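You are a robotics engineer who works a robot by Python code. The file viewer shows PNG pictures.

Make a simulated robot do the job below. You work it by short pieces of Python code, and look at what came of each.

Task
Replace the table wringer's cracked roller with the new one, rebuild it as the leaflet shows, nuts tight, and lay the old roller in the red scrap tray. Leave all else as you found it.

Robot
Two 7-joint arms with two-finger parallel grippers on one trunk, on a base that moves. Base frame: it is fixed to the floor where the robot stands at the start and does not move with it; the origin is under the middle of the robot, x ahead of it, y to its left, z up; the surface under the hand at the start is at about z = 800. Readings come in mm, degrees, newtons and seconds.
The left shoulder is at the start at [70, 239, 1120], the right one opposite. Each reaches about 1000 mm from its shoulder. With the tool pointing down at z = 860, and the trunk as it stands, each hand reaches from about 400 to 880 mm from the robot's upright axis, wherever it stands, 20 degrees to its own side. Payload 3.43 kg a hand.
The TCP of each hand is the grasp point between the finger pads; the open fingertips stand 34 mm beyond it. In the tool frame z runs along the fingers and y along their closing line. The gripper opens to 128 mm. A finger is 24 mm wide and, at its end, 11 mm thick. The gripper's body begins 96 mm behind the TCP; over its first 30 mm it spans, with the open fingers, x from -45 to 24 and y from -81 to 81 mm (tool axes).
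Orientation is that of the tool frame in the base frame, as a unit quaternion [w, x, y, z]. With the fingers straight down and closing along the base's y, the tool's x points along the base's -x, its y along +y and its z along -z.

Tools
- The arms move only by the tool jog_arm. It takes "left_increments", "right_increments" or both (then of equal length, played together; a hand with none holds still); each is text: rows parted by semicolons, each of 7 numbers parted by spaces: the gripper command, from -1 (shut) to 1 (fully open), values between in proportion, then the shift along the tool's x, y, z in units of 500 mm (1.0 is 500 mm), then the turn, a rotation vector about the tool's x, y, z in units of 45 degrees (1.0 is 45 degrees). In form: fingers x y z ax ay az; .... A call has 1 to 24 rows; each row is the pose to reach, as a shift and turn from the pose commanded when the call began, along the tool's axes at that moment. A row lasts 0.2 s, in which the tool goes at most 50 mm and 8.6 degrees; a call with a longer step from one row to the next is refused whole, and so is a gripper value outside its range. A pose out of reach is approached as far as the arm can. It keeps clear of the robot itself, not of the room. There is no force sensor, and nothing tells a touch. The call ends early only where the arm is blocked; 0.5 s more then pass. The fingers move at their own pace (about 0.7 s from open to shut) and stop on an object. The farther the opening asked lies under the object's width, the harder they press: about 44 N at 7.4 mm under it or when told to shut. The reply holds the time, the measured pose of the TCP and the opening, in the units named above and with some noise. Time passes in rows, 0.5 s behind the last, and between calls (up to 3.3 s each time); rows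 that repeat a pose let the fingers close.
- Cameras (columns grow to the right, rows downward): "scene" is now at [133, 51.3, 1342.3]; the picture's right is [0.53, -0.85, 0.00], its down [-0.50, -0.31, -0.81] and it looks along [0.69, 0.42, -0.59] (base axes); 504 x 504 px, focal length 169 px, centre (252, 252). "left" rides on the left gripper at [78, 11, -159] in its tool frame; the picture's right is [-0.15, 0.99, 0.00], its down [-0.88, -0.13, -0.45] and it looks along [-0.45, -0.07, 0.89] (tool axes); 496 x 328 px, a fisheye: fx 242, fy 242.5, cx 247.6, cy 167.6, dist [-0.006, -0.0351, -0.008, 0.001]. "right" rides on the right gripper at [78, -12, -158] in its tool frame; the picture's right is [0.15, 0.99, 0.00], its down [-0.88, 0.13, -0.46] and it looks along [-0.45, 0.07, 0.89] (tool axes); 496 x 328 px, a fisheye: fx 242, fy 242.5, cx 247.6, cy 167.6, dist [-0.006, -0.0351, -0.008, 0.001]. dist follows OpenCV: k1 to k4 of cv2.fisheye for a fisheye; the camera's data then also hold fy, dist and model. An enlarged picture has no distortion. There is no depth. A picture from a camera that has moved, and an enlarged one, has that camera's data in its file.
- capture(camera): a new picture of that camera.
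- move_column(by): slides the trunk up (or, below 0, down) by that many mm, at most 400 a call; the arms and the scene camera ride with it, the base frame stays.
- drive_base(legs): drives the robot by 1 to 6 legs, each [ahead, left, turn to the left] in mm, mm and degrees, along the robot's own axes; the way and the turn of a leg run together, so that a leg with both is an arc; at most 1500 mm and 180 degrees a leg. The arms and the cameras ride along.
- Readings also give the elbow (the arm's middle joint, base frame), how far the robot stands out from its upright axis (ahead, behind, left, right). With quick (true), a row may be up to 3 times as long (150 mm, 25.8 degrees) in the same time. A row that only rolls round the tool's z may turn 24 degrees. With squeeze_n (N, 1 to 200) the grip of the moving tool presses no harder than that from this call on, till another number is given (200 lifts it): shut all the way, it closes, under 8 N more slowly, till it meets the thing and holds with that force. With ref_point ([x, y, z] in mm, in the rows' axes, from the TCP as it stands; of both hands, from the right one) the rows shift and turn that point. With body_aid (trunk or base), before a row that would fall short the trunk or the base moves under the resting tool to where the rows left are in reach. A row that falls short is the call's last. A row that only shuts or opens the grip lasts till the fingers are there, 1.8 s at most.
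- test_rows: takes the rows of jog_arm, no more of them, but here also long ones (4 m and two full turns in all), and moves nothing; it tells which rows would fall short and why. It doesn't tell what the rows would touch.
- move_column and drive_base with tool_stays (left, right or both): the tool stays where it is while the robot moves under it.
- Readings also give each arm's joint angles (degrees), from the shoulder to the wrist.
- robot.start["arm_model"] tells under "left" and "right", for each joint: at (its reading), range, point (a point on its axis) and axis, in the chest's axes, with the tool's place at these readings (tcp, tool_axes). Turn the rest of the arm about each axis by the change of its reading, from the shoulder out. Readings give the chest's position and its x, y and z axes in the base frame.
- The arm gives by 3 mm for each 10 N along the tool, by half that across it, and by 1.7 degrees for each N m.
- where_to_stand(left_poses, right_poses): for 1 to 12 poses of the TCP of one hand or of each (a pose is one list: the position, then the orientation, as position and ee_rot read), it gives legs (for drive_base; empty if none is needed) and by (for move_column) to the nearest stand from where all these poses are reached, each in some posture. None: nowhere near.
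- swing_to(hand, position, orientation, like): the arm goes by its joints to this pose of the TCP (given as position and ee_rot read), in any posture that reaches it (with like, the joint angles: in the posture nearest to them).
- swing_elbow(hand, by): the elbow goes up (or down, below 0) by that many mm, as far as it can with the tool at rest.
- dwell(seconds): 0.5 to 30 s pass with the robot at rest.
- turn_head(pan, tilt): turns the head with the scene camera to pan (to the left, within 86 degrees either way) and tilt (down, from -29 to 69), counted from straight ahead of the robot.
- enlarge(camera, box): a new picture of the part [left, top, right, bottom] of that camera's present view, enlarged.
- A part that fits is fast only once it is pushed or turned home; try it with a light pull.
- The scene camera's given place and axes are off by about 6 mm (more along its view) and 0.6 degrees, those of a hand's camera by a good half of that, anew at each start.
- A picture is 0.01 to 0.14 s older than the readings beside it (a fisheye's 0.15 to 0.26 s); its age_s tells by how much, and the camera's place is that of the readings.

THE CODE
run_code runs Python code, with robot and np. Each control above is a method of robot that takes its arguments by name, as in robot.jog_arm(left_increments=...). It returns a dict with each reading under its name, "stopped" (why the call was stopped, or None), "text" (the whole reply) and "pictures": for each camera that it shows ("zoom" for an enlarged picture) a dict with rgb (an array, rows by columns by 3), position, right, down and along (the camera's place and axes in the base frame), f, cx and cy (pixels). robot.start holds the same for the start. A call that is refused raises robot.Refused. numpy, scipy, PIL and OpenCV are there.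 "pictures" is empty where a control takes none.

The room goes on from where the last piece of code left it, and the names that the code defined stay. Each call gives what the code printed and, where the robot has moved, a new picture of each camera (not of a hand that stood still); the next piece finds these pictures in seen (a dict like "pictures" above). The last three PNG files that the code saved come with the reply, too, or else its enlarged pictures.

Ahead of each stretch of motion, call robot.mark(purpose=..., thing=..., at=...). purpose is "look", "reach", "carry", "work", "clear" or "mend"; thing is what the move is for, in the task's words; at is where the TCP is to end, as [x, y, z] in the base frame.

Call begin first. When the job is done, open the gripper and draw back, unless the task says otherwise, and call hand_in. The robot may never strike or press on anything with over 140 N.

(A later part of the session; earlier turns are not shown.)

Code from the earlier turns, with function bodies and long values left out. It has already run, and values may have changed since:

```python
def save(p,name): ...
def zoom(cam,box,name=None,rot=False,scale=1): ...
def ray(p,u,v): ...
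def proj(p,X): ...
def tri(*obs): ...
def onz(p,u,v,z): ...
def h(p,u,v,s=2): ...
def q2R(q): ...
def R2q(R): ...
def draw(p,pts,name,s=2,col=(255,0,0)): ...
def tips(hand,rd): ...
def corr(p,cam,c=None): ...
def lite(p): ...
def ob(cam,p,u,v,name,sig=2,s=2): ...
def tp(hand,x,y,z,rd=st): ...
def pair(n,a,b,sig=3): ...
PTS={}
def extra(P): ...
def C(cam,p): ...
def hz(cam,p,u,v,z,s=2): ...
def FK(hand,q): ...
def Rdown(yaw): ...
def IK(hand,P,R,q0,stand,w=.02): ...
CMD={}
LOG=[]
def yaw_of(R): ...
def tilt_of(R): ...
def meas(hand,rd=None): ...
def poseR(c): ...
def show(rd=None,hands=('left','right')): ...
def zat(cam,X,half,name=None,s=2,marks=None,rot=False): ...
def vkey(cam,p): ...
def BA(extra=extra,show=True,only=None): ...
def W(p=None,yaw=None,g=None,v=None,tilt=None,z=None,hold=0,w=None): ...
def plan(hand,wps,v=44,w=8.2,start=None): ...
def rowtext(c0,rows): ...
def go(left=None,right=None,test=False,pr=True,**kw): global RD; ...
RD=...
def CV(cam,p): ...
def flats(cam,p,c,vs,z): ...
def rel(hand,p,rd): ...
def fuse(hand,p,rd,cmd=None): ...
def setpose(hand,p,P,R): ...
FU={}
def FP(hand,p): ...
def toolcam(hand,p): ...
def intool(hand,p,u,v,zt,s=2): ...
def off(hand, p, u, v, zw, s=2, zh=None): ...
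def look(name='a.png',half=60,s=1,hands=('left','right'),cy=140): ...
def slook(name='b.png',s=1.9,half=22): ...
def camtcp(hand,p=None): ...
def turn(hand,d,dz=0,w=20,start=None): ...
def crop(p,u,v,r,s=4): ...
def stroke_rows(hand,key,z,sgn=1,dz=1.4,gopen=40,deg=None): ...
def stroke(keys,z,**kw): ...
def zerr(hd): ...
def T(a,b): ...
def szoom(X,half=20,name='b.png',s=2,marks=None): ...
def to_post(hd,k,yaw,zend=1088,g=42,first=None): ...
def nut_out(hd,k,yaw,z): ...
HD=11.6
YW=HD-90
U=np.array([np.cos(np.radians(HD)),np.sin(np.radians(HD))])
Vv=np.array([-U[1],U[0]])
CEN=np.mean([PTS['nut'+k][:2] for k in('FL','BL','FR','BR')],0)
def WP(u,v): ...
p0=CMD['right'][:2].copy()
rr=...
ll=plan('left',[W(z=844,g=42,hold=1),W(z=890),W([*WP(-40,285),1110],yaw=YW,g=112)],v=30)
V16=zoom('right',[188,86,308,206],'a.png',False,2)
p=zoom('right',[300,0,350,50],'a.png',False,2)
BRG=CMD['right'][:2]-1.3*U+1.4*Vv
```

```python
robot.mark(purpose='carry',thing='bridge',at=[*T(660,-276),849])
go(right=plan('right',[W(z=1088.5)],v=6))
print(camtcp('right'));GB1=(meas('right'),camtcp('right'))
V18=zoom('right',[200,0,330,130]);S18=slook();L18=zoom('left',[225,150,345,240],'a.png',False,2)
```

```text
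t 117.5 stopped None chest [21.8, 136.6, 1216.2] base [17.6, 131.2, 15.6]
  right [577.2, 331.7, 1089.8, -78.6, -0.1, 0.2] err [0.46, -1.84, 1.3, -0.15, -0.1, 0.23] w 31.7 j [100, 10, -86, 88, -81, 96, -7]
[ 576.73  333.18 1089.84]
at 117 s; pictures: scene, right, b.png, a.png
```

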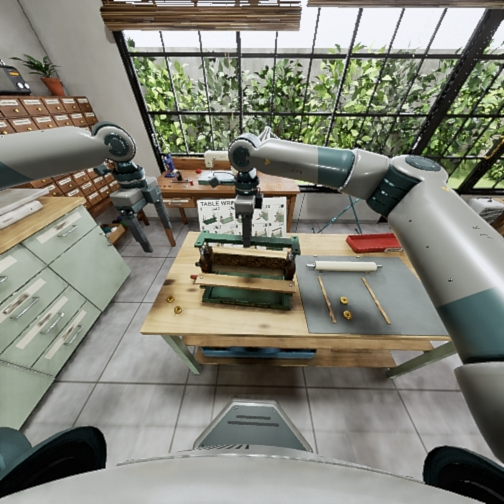

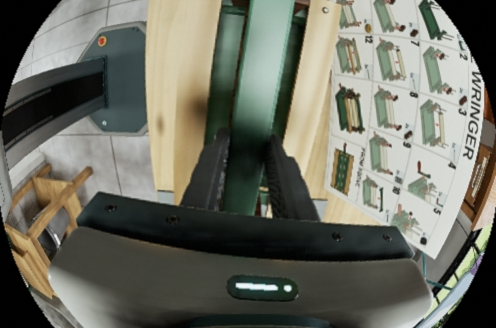

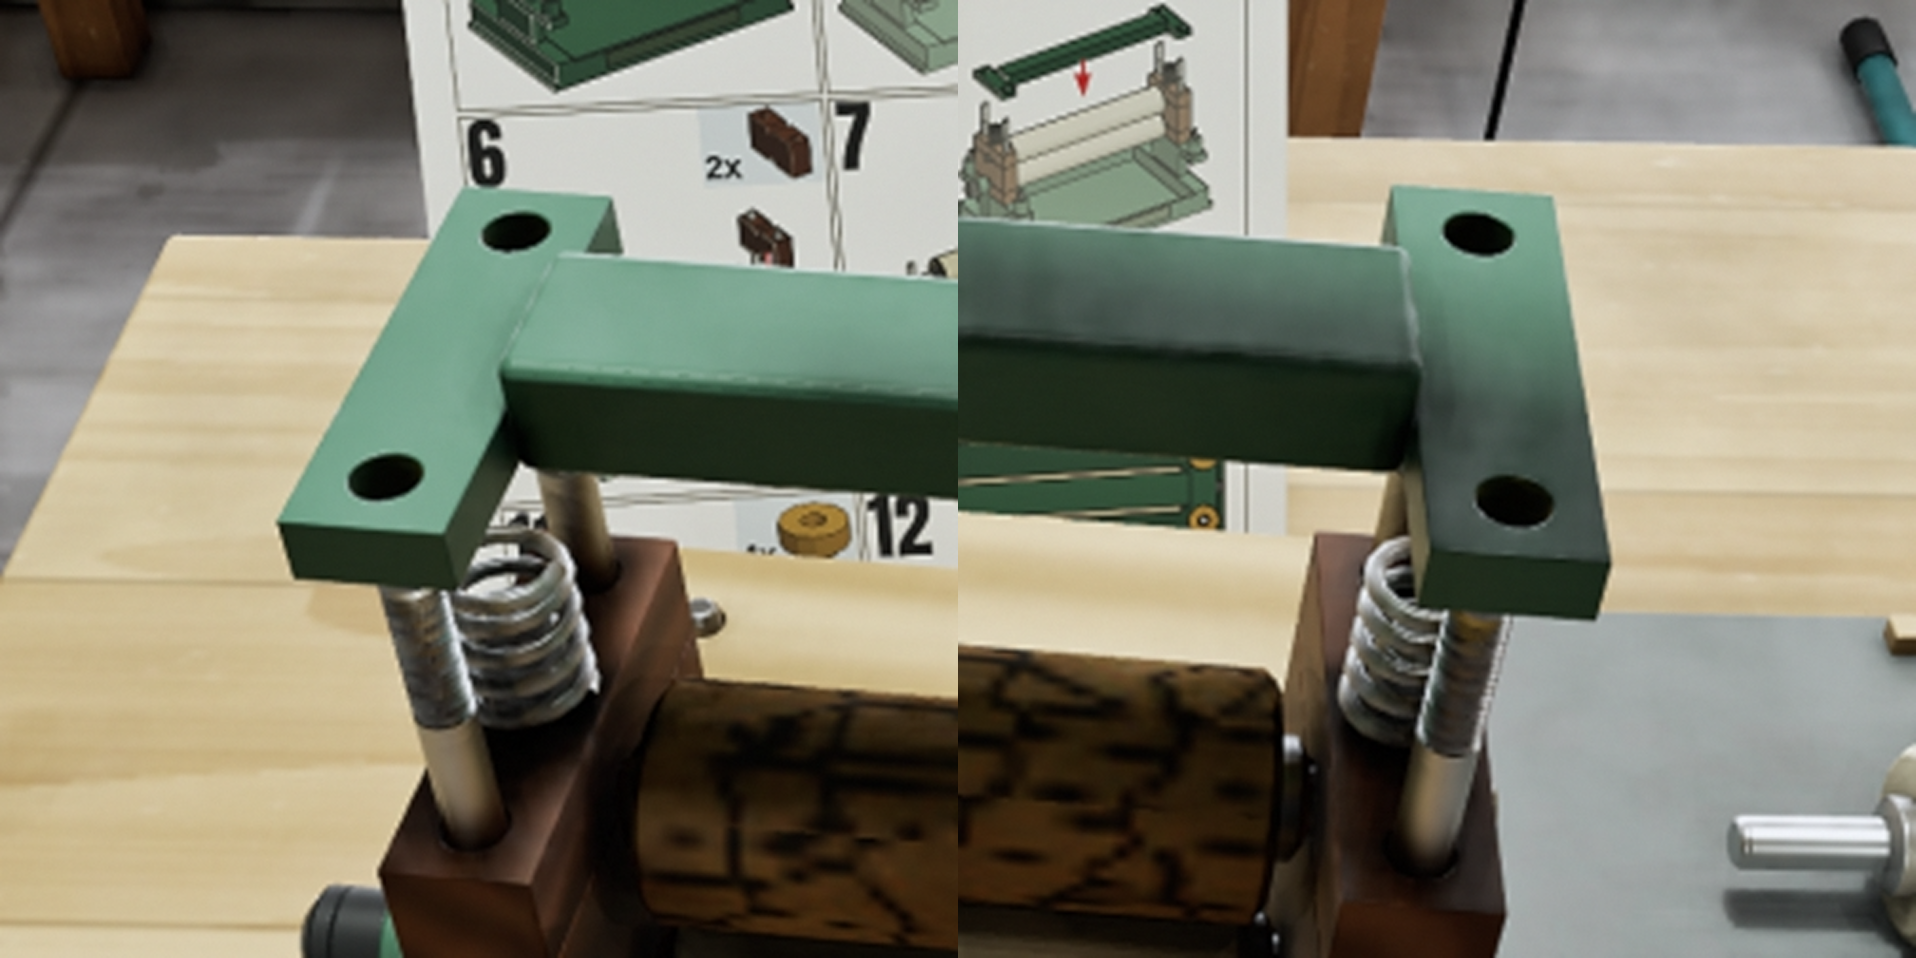

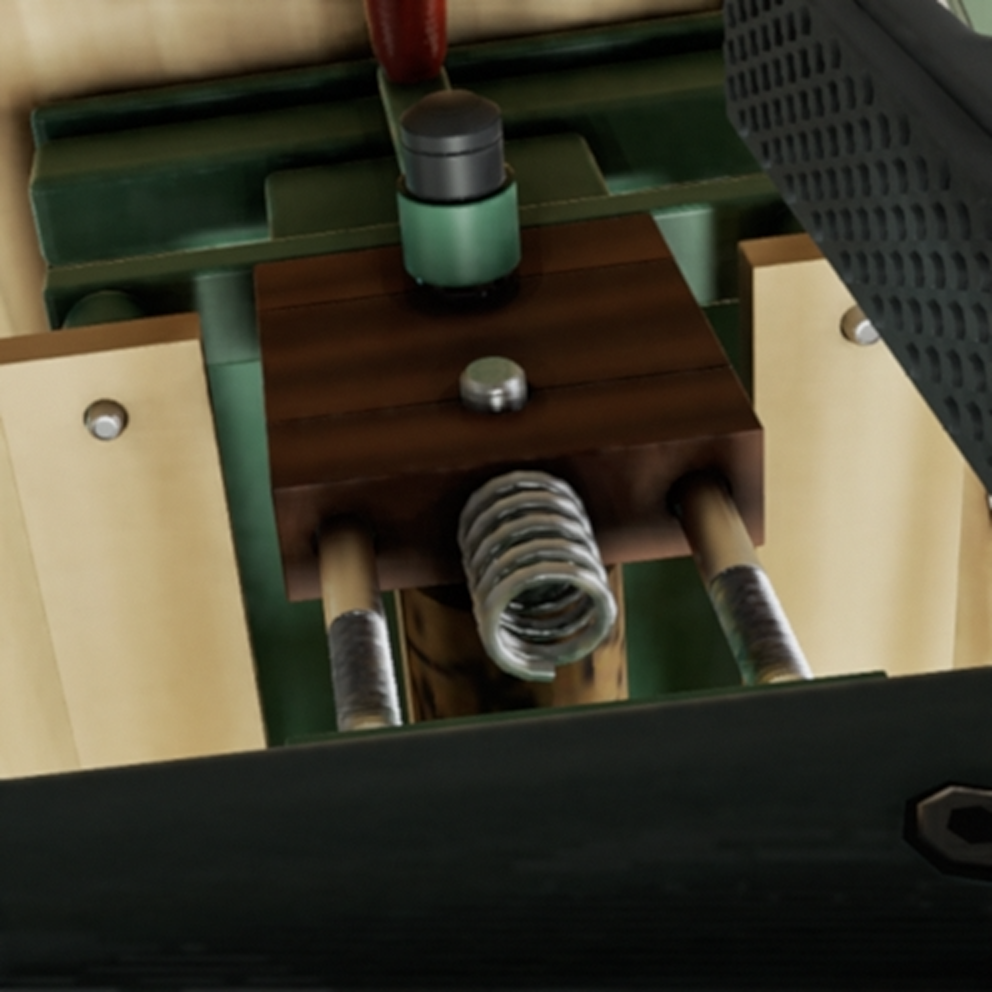

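```python
PB=np.array(T(660,-276));YT=17.3-90
CAP={'left':WP(0,159.7),'right':WP(0,-159.7)}
rr=plan('right',[W(z=1102,v=20),W([*(PB*.92+BRG*.08),1100],yaw=YT,v=38),W([*PB,1040]),W(z=885),W(z=858,v=20),W(z=849,v=5)])
ll=plan('left',[W(hold=4),W([*CAP['left'],1090])],v=22)
go(left=ll,right=rr);print(zerr('right'))
V19=look(s=2,half=75,cy=140);B=szoom([*PB,820],60,'b.png')
```

```text
t 122.5 stopped None chest [21.4, 134.1, 1216.5] base [17.6, 131.2, 15.6]
  left [545.3, 486.3, 1091.5, -78.5, -0.2, 0.1] err [0.12, -1.57, 1.5, -0.08, -0.25, 0.06] w 112.2 j [109, 39, -100, 101, 105, -89, -33]
  right [714.5, -72.2, 851.3, -72.8, 0.0, 0.0] err [2.28, -4.95, 2.3, -0.15, 0.0, 0.0] w 31.7 j [78, 54, -92, 94, -98, 79, -52]
2.947122825535871
at 122 s; pictures: scene, right, left, a.png, b.png
```

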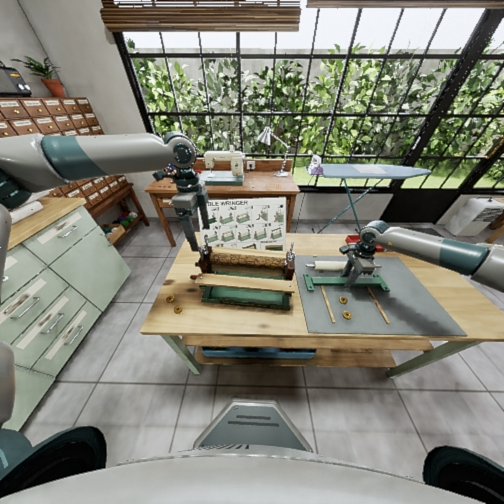

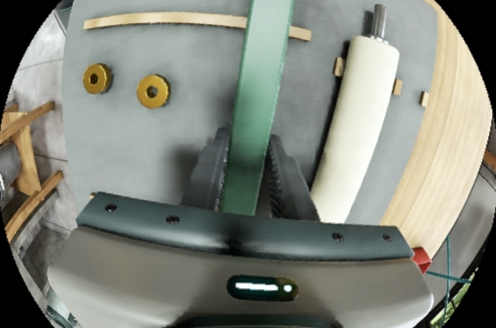

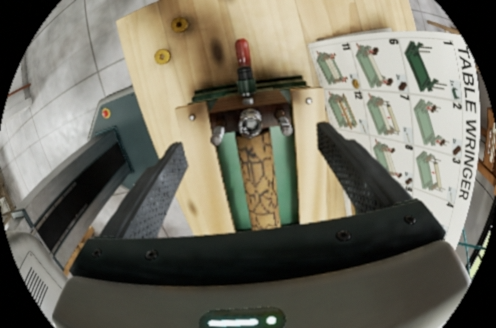

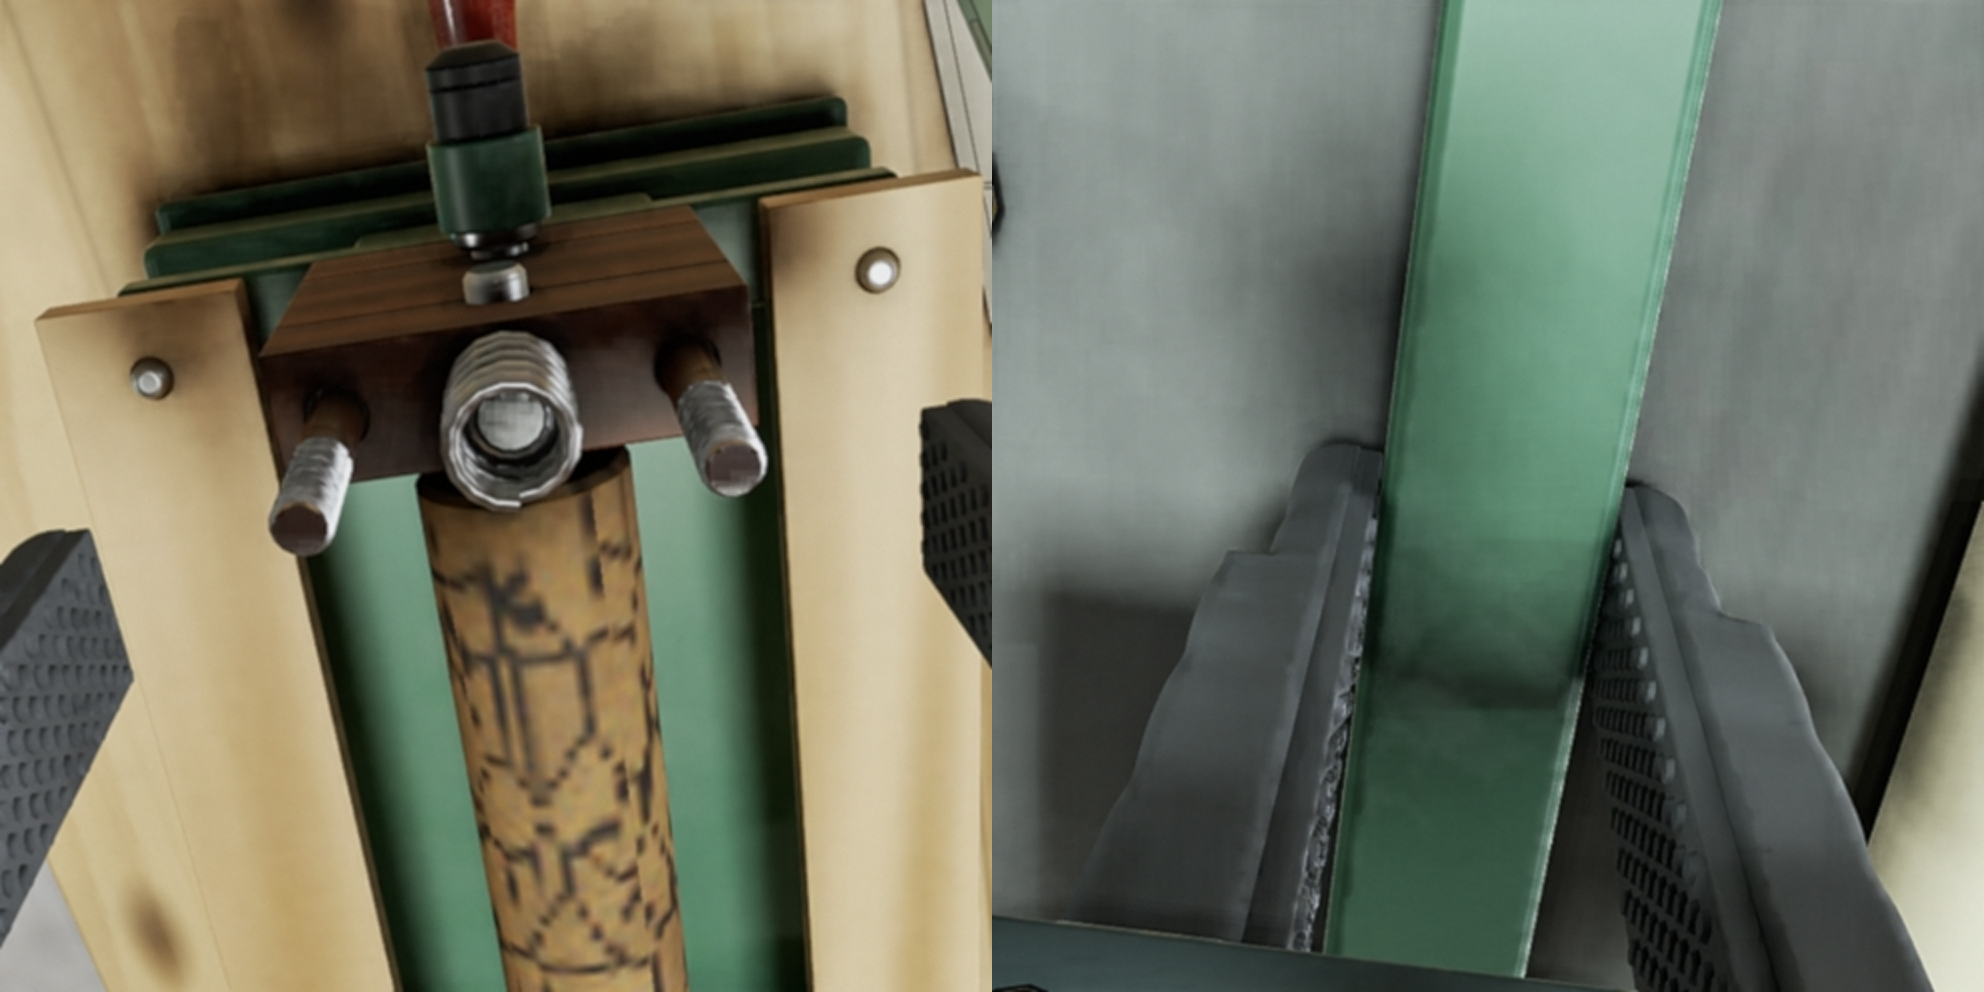

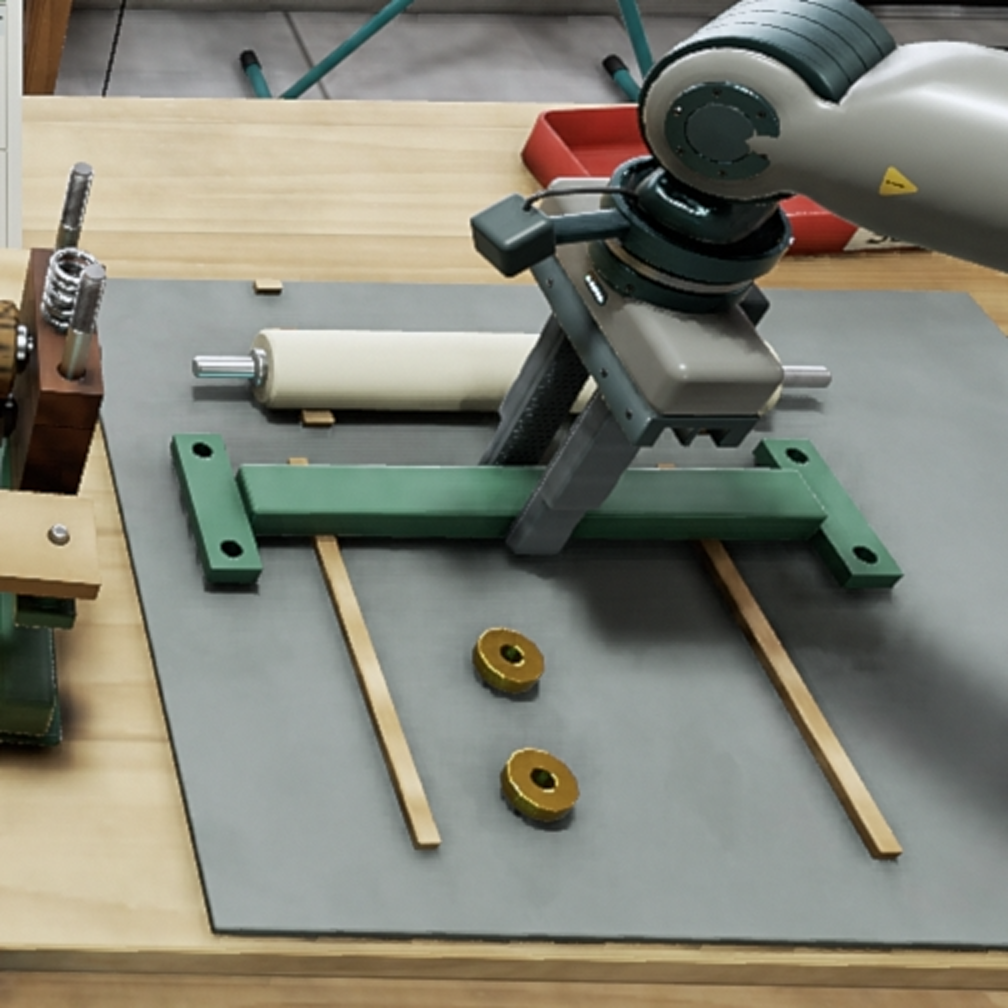

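```python
print(camtcp('right'),camtcp('left'));GB2=(meas('right'),camtcp('right'),CMD['right'].copy())
FU[vkey('right',V19['right'])]=fuse('right',V19['right'],RD)
R19=FP('right',zoom('right',[325,0,445,120]));draw(C('right',R19),[PTS[n] for n in PTS],'c.png')
R19n=FP('right',zoom('right',[75,15,180,120]))
S19=B
robot.mark(purpose='reach',thing='right cap block',at=[*CAP['right'],1090])
rr=plan('right',[W(z=851.3,g=52,hold=1),W(z=900),W([*PB,1050],g=100),W([*(PB*.75+CAP['right']*.25),1105],g=112,yaw=YW),W([*(CAP['right']+[1,1]),1105]),W(z=1090,v=15)])
go(right=rr)
V20=look(s=2,half=75,cy=140);S20=slook()
```

```text
[712.18 -72.52 852.59] [ 545.84  486.07 1091.39]
t 126.7 stopped None chest [22.7, 135.7, 1217.4] base [17.6, 131.2, 15.6]
  right [609.9, 172.8, 1085.0, -78.2, -0.2, -0.0] err [-0.51, -3.19, -5.0, 0.17, -0.16, -0.02] w 111.8 j [99, 30, -86, 103, -80, 97, -13]
at 127 s; pictures: scene, right, c.png, a.png, b.png
```

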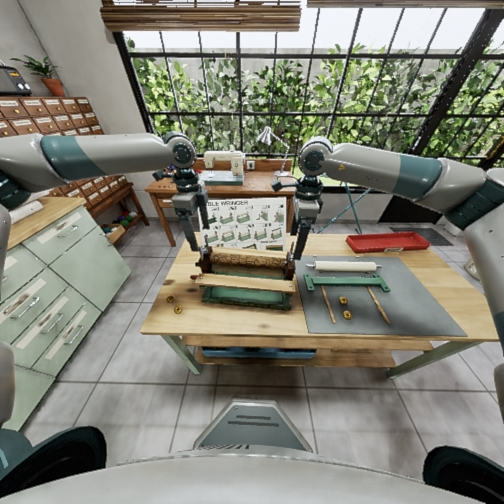

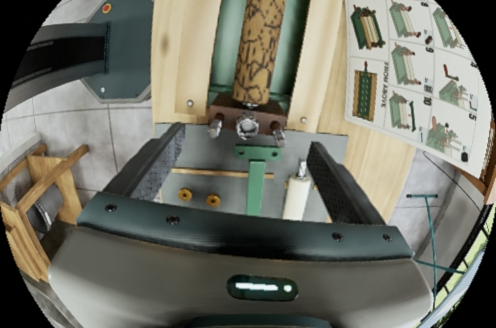

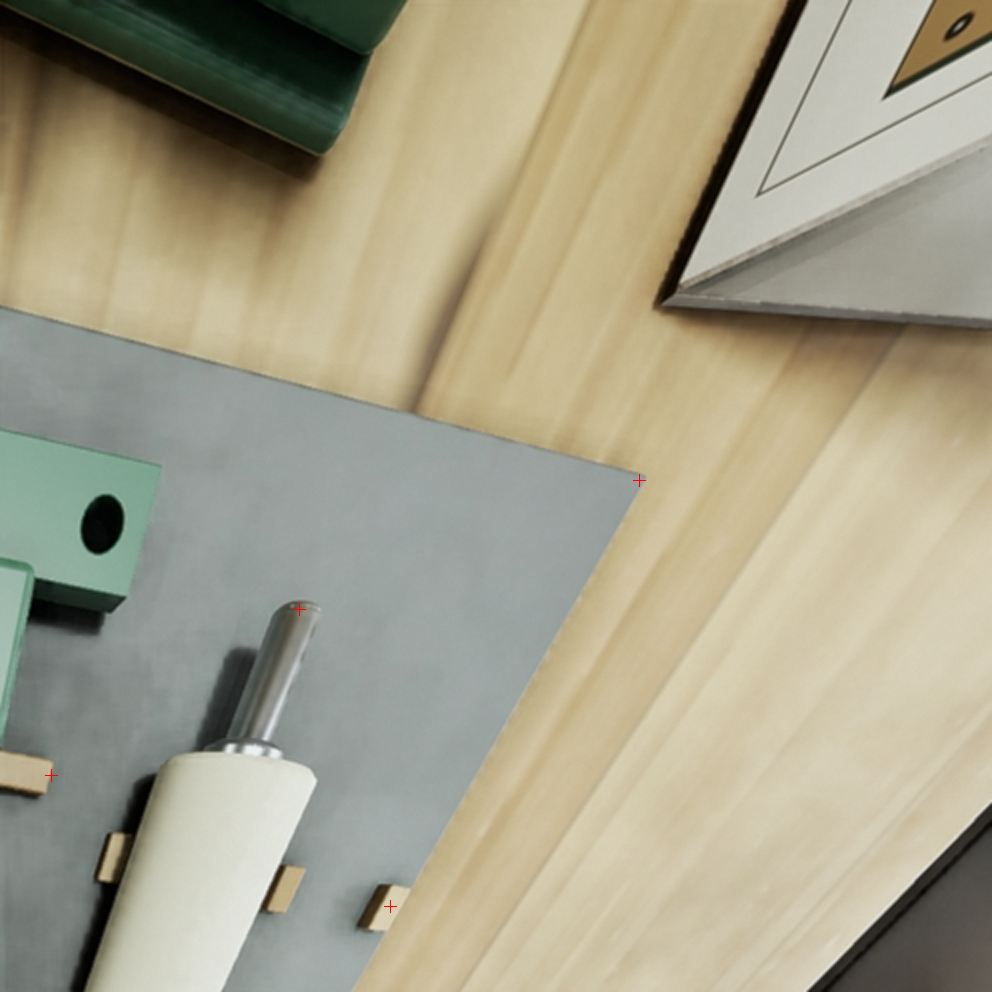

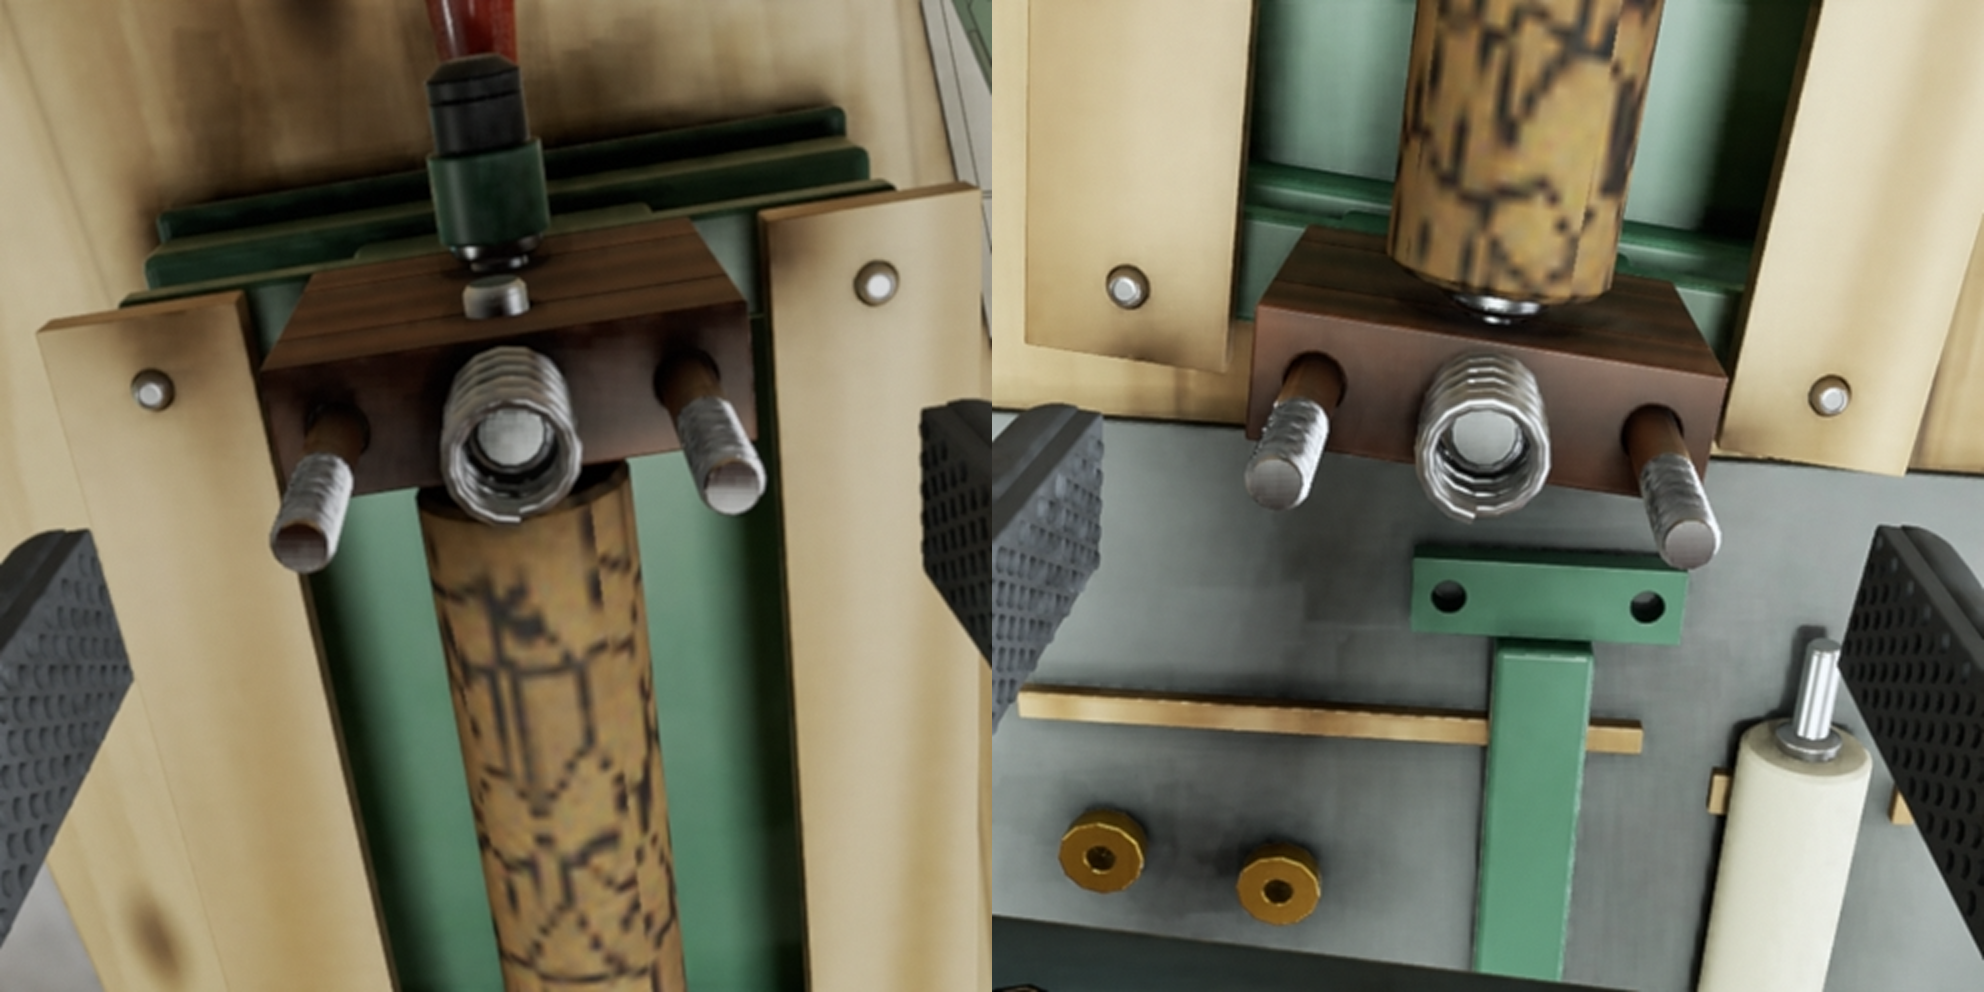

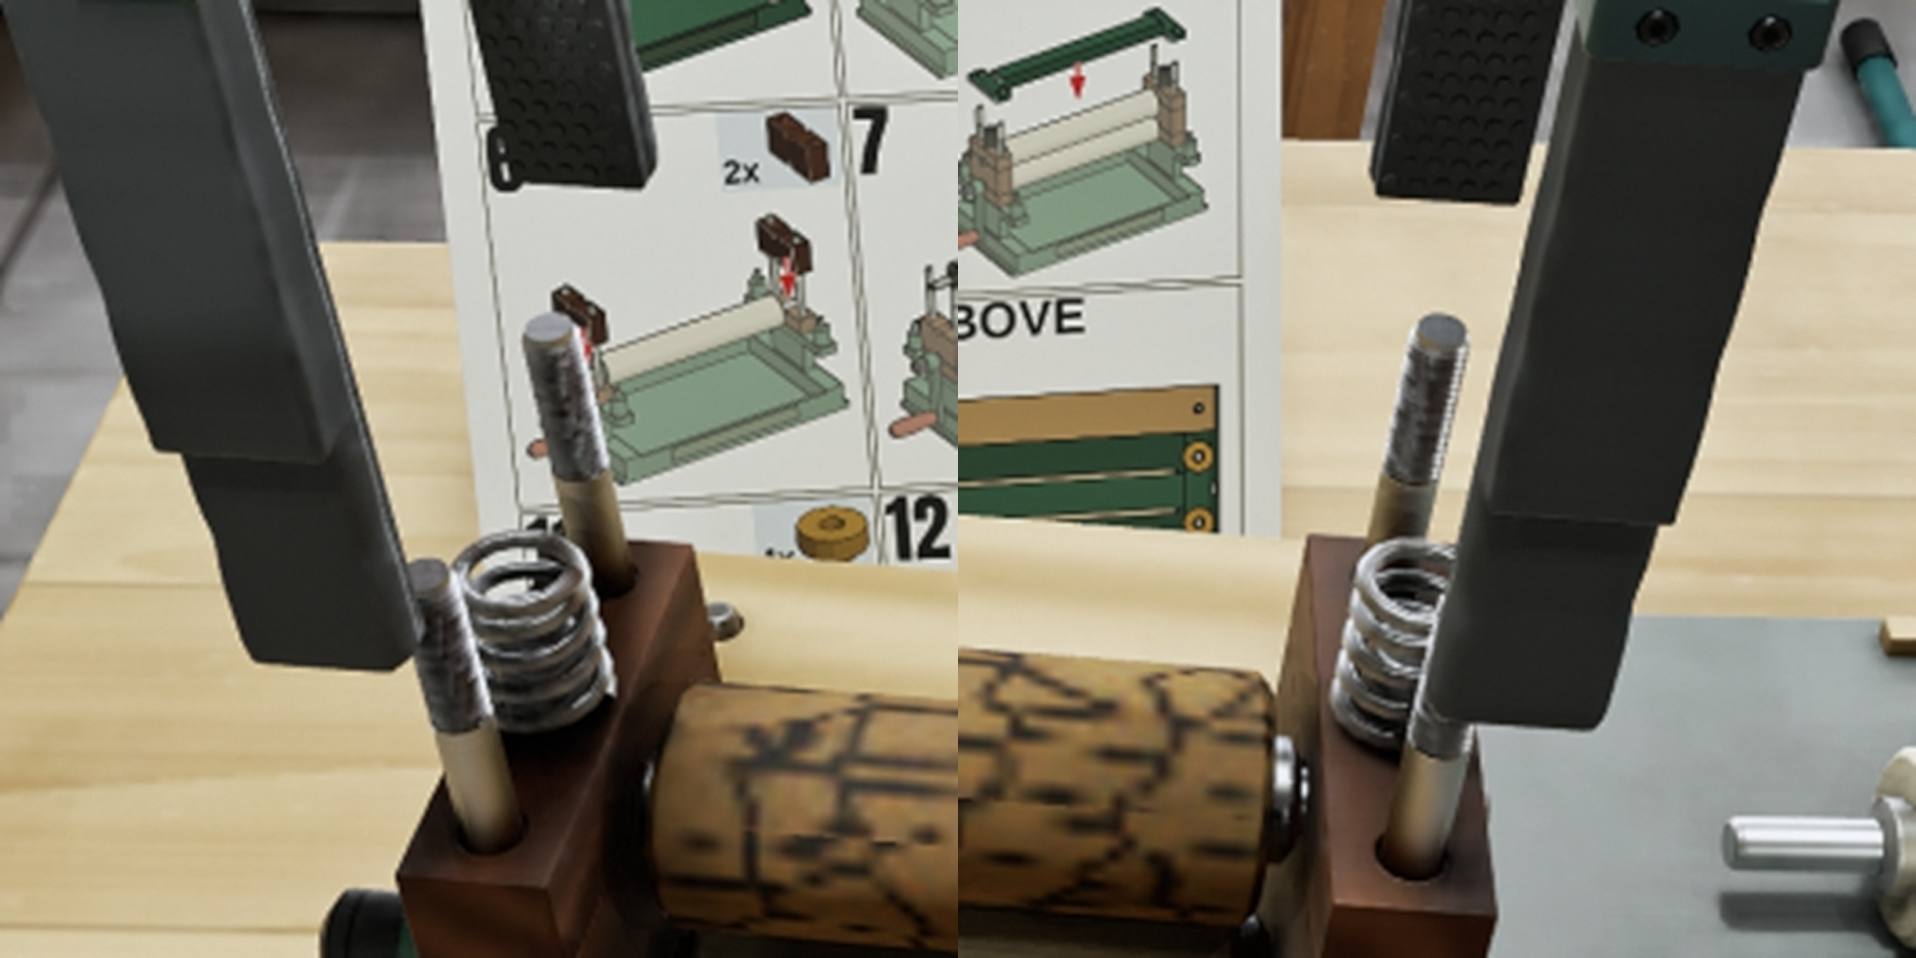

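```python
print(camtcp('right')-CMD['right'][:3],camtcp('left')-CMD['left'][:3])
for c,r in LOG[-12:]: print(r['clock'],np.round(c['right'][:4]),meas('right',r)[:3]-c['right'][:3],meas('left',r)[:3]-c['left'][:3],r['chest position'])
def pairfit(hand,p,a,b,d):
    # two points a known distance apart at one depth: depth, middle and turn in the tool frame
    from scipy.optimize import brentq
    z=brentq(lambda z:np.linalg.norm(intool(hand,p,*a,z)-intool(hand,p,*b,z))-d,-80,400)
    A,B=intool(hand,p,*a,z),intool(hand,p,*b,z);return (A+B)/2,round(np.degrees(np.arctan2((B-A)[0],(B-A)[1])),2)
print('L posts',pairfit('left',V20['left'],(300,545),(733,487),64),'pins',pairfit('left',V20['left'],(150,393),(879,287),155.7))
print('R posts',pairfit('right',V20['right'],(1276-992,483),(1690-992,542),64),'pins',pairfit('right',V20['right'],(1126-992,289),(1832-992,398),155.7))
for hd,cs in(('left',[(261,370),(746,301),(756,441)]),('right',[(1256-992,307),(1727-992,378),(1248-992,437)])):
    z=np.mean([meas(hd)[2],camtcp(hd)[2]])-986.2;print(hd,z,[intool(hd,V20[hd],*c,z) for c in cs])
```

```text
[-0.7  -1.23 -3.39] [1.83 0.02 1.35]
85.2 [ 642.  182. 1079. -260.] [-0.73 -0.01  0.7 ] [-0.85 -0.34 -0.1 ] [20.9, 133.8, 1214.1]
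89.0 [ 642.  182. 1081.   70.] [-0.83 -1.21 -1.1 ] [-2.75 -1.24 -0.5 ] [22.3, 136.4, 1214.9]
93.3 [ 642.  182. 1080. -260.] [-0.63 -1.71 -0.6 ] [-1.15 -1.84  0.4 ] [21.4, 135.6, 1213.2]
97.1 [ 642.  182. 1084.   70.] [-2.53 -0.61 -2.9 ] [-0.95 -3.14 -3.  ] [22.4, 134.7, 1215.3]
101.4 [ 642.  182. 1080. -260.] [-1.63 -3.71 -0.2 ] [-0.35 -0.04  0.5 ] [22.3, 134.9, 1212.0]
105.2 [ 642.  182. 1085.   70.] [-1.03 -1.81  0.2 ] [-0.65 -1.44  0.8 ] [22.5, 135.9, 1213.8]
109.2 [620. -58. 850. -85.] [-2.26 -2.85  0.3 ] [-1.1 -2.1  1.4] [20.0, 133.2, 1218.0]
114.0 [ 578.  332. 1088.  -78.] [ 0.2  -3.43  2.1 ] [-1.31  0.43 -0.8 ] [22.5, 134.8, 1216.3]
115.5 [ 577.  334. 1056.  -78.] [ 0.36  0.66 -0.3 ] [-1.11  0.53 -0.9 ] [22.6, 135.0, 1216.3]
117.5 [ 577.  334. 1088.  -78.] [ 0.46 -1.84  1.3 ] [-1.01  0.63 -1.  ] [21.8, 136.6, 1216.2]
122.5 [712. -67. 849. -73.] [ 2.28 -4.95  2.3 ] [ 0.12 -1.57  1.5 ] [21.4, 134.1, 1216.5]
126.7 [ 610.  176. 1090.  -78.] [-0.51 -3.19 -5.  ] [-0.18  0.83  0.  ] [22.7, 135.7, 1217.4]
L posts (array([-0.18,  0.69, 48.41]), np.float64(-0.55)) pins (array([  0.38,   0.7 , 153.9 ]), np.float64(-0.36))
R posts (array([ 1.26, -0.36, 44.57]), np.float64(-0.02)) pins (array([  1.63,   0.07, 150.11]), np.float64(-0.21))
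left 104.47469299104364 [array([ 13.58, -42.48, 104.47]), array([ 12.74,  44.19, 104.47]), array([-12.83,  44.18, 104.47])]
right 99.60739451534891 [array([ 14.16, -43.97,  99.61]), array([14.17, 43.17, 99.61]), array([-10.26, -43.55,  99.61])]
at 127 s; pictures: none, as the robot has not moved
```

```python
def toolshift(hd,x,y): return CMD[hd][:2]+(Rdown(CMD[hd][3])@[x,y,0])[:2]
CP={'left':toolshift('left',.1,.7),'right':toolshift('right',1.5,-.2)};print(CP)
robot.mark(purpose='reach',thing='cap blocks with springs',at=[*CP['right'],1005])
go(left=plan('left',[W([*CP['left'],1060],g=104),W(z=1002.5,v=24,hold=1),W(g=0)],v=30),right=plan('right',[W([*CP['right'],1060],g=104),W(z=1005,v=24,hold=1),W(g=0)],v=30))
GC0={hd:(meas(hd),camtcp(hd),CMD[hd].copy()) for hd in CP};print(GC0)
V21=look(s=2,half=85,cy=135);S21=slook(half=26)
```

```text
{'left': array([545.85, 488.11]), 'right': array([609.91, 177.42])}
t 129.2 stopped None chest [22.2, 135.5, 1217.4] base [17.6, 131.2, 15.6]
  left [546.1, 487.0, 1005.2, -78.4, -0.4, 0.3] err [0.25, -1.11, 2.7, 0.01, -0.36, 0.29] w 86.8 j [102, 39, -103, 103, 98, -82, -31]
  right [610.3, 175.9, 1003.2, -78.3, -0.3, 0.2] err [0.39, -1.52, -1.8, 0.1, -0.27, 0.22] w 86.9 j [92, 31, -89, 105, -88, 92, -12]
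{'left': (array([ 546.1 ,  487.  , 1005.2 ,  -78.39,   -0.36,    0.29]), array([ 547.75,  486.32, 1005.71]), array([ 545.85,  488.11, 1002.5 ,  -78.4 ,    0.  ,    0.  ])), 'right': (array([ 610.3 ,  175.9 , 1003.2 ,  -78.3 ,   -0.27,    0.22]), array([ 610.15,  175.69, 1002.89]), array([ 609.91,  177.42, 1005.  ,  -78.4 ,    0.  ,    0.  ]))}
at 129 s; pictures: scene, right, left, a.png, b.png
```

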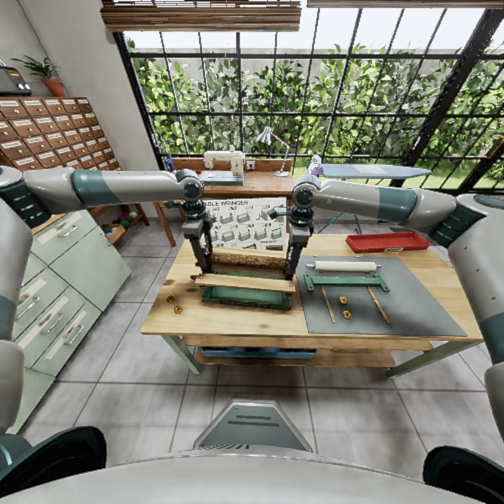

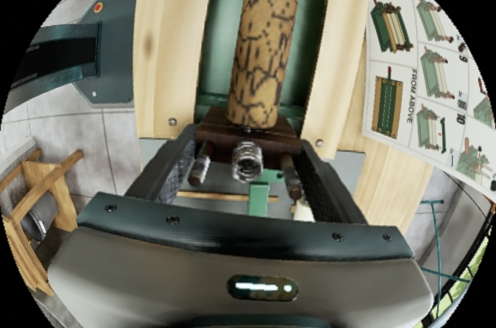

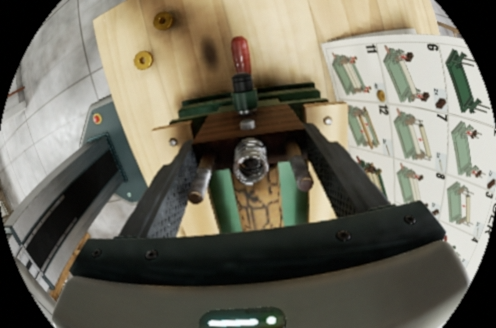

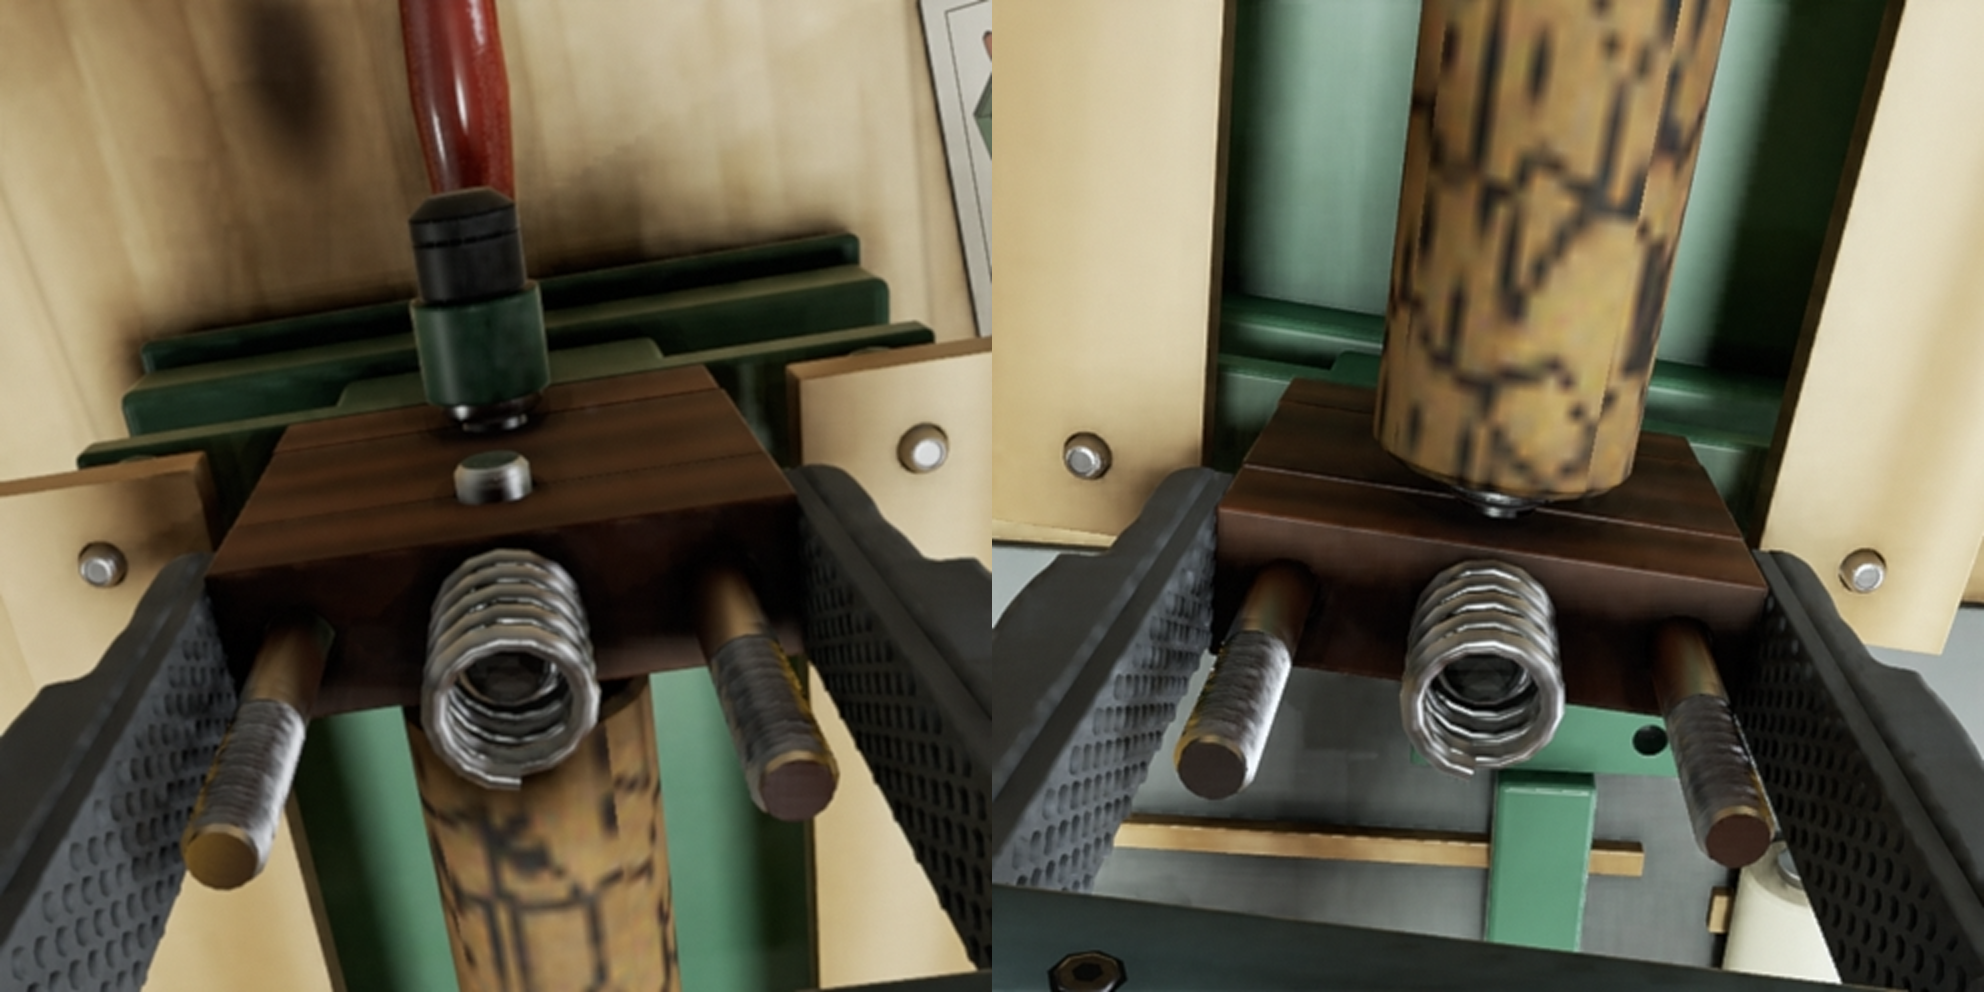

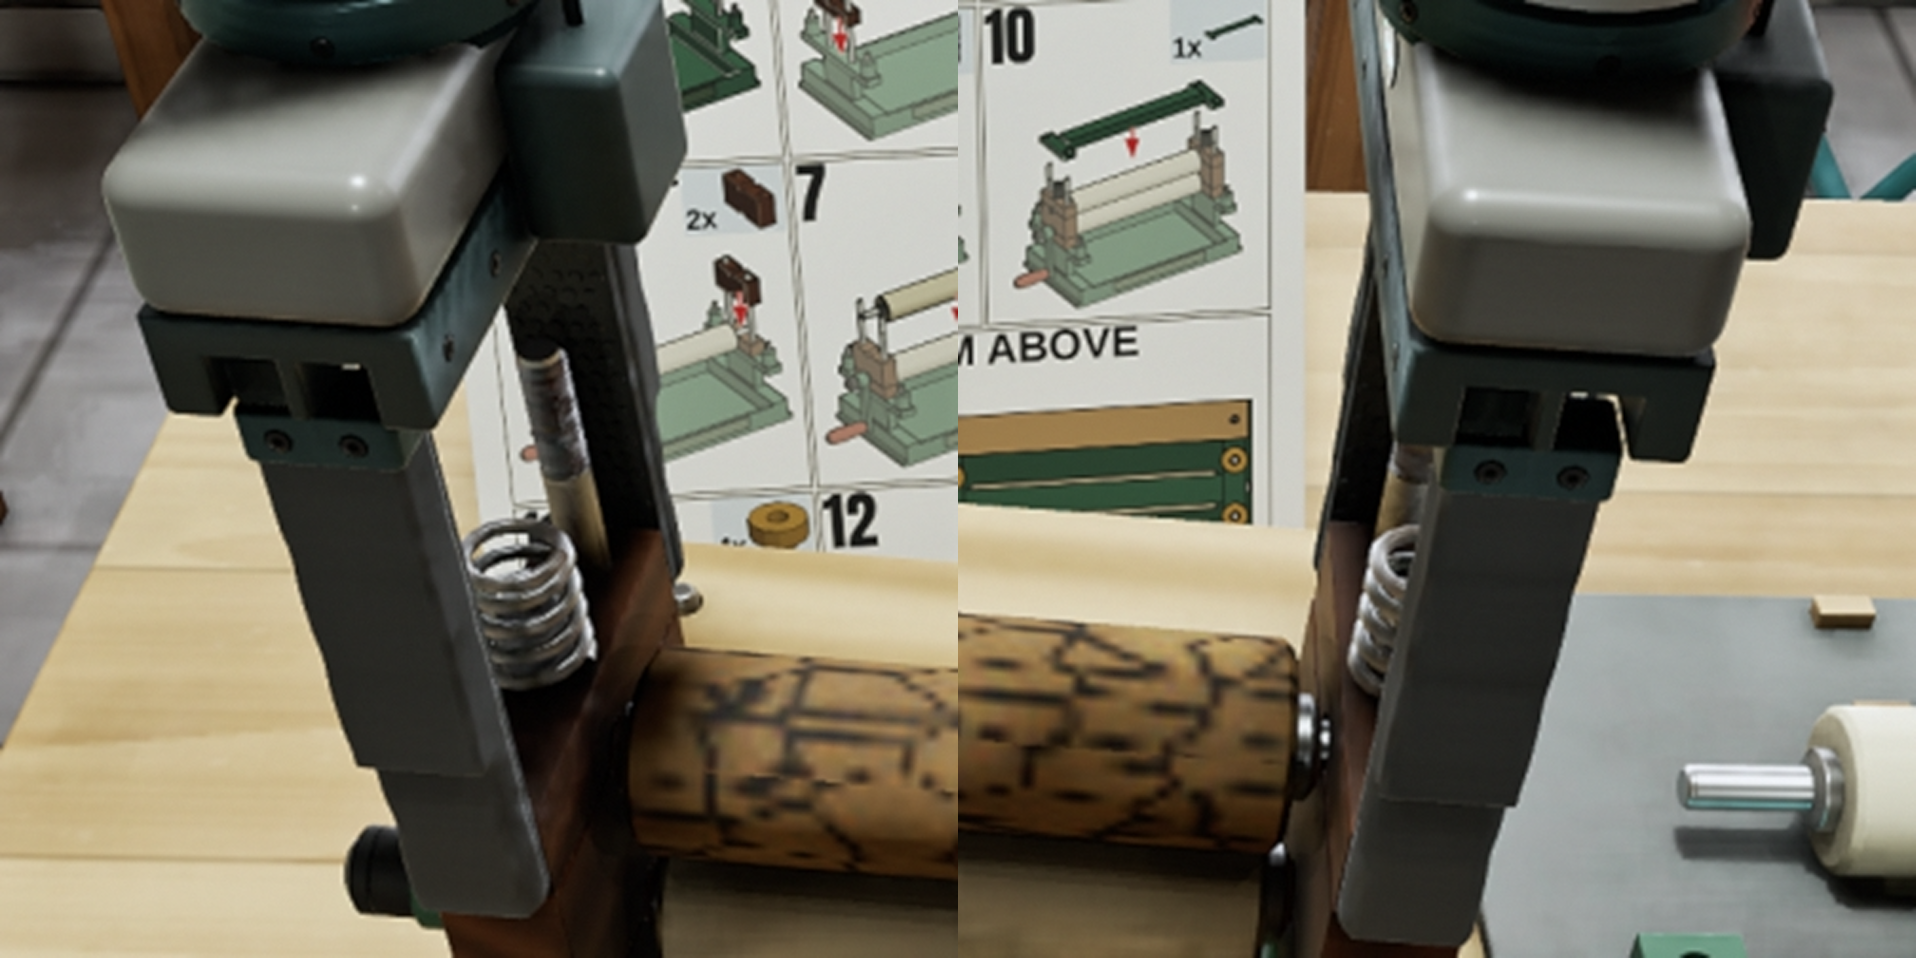

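```python
robot.mark(purpose='carry',thing='cap blocks with springs',at=[*T(535,-320),846])
go(left=plan('left',[W(z=1002.5+85)],v=11),right=plan('right',[W(z=1005+85)],v=11))
GC1={hd:(meas(hd),camtcp(hd),CMD[hd].copy()) for hd in CP};print(GC1)
V22=look(s=2,half=85,cy=135);S22=slook(half=26)
```

```text
t 132.3 stopped None chest [22.7, 135.6, 1211.9] base [17.6, 131.2, 15.6]
  left [546.8, 487.4, 1086.8, -78.4, -0.3, 0.1] err [0.95, -0.71, -0.7, 0.01, -0.34, 0.13] w 86.8 j [109, 39, -100, 101, 105, -89, -33]
  right [610.9, 176.7, 1089.8, -78.3, -0.3, 0.2] err [0.99, -0.72, -0.2, 0.1, -0.27, 0.22] w 86.9 j [100, 30, -86, 102, -79, 97, -13]
{'left': (array([ 546.8 ,  487.4 , 1086.8 ,  -78.39,   -0.34,    0.13]), array([ 547.64,  486.62, 1087.72]), array([ 545.85,  488.11, 1087.5 ,  -78.4 ,    0.  ,    0.  ])), 'right': (array([ 610.9 ,  176.7 , 1089.8 ,  -78.3 ,   -0.27,    0.22]), array([ 610.58,  176.69, 1090.06]), array([ 609.91,  177.42, 1090.  ,  -78.4 ,    0.  ,    0.  ]))}
at 132 s; pictures: scene, right, left, a.png, b.png
```

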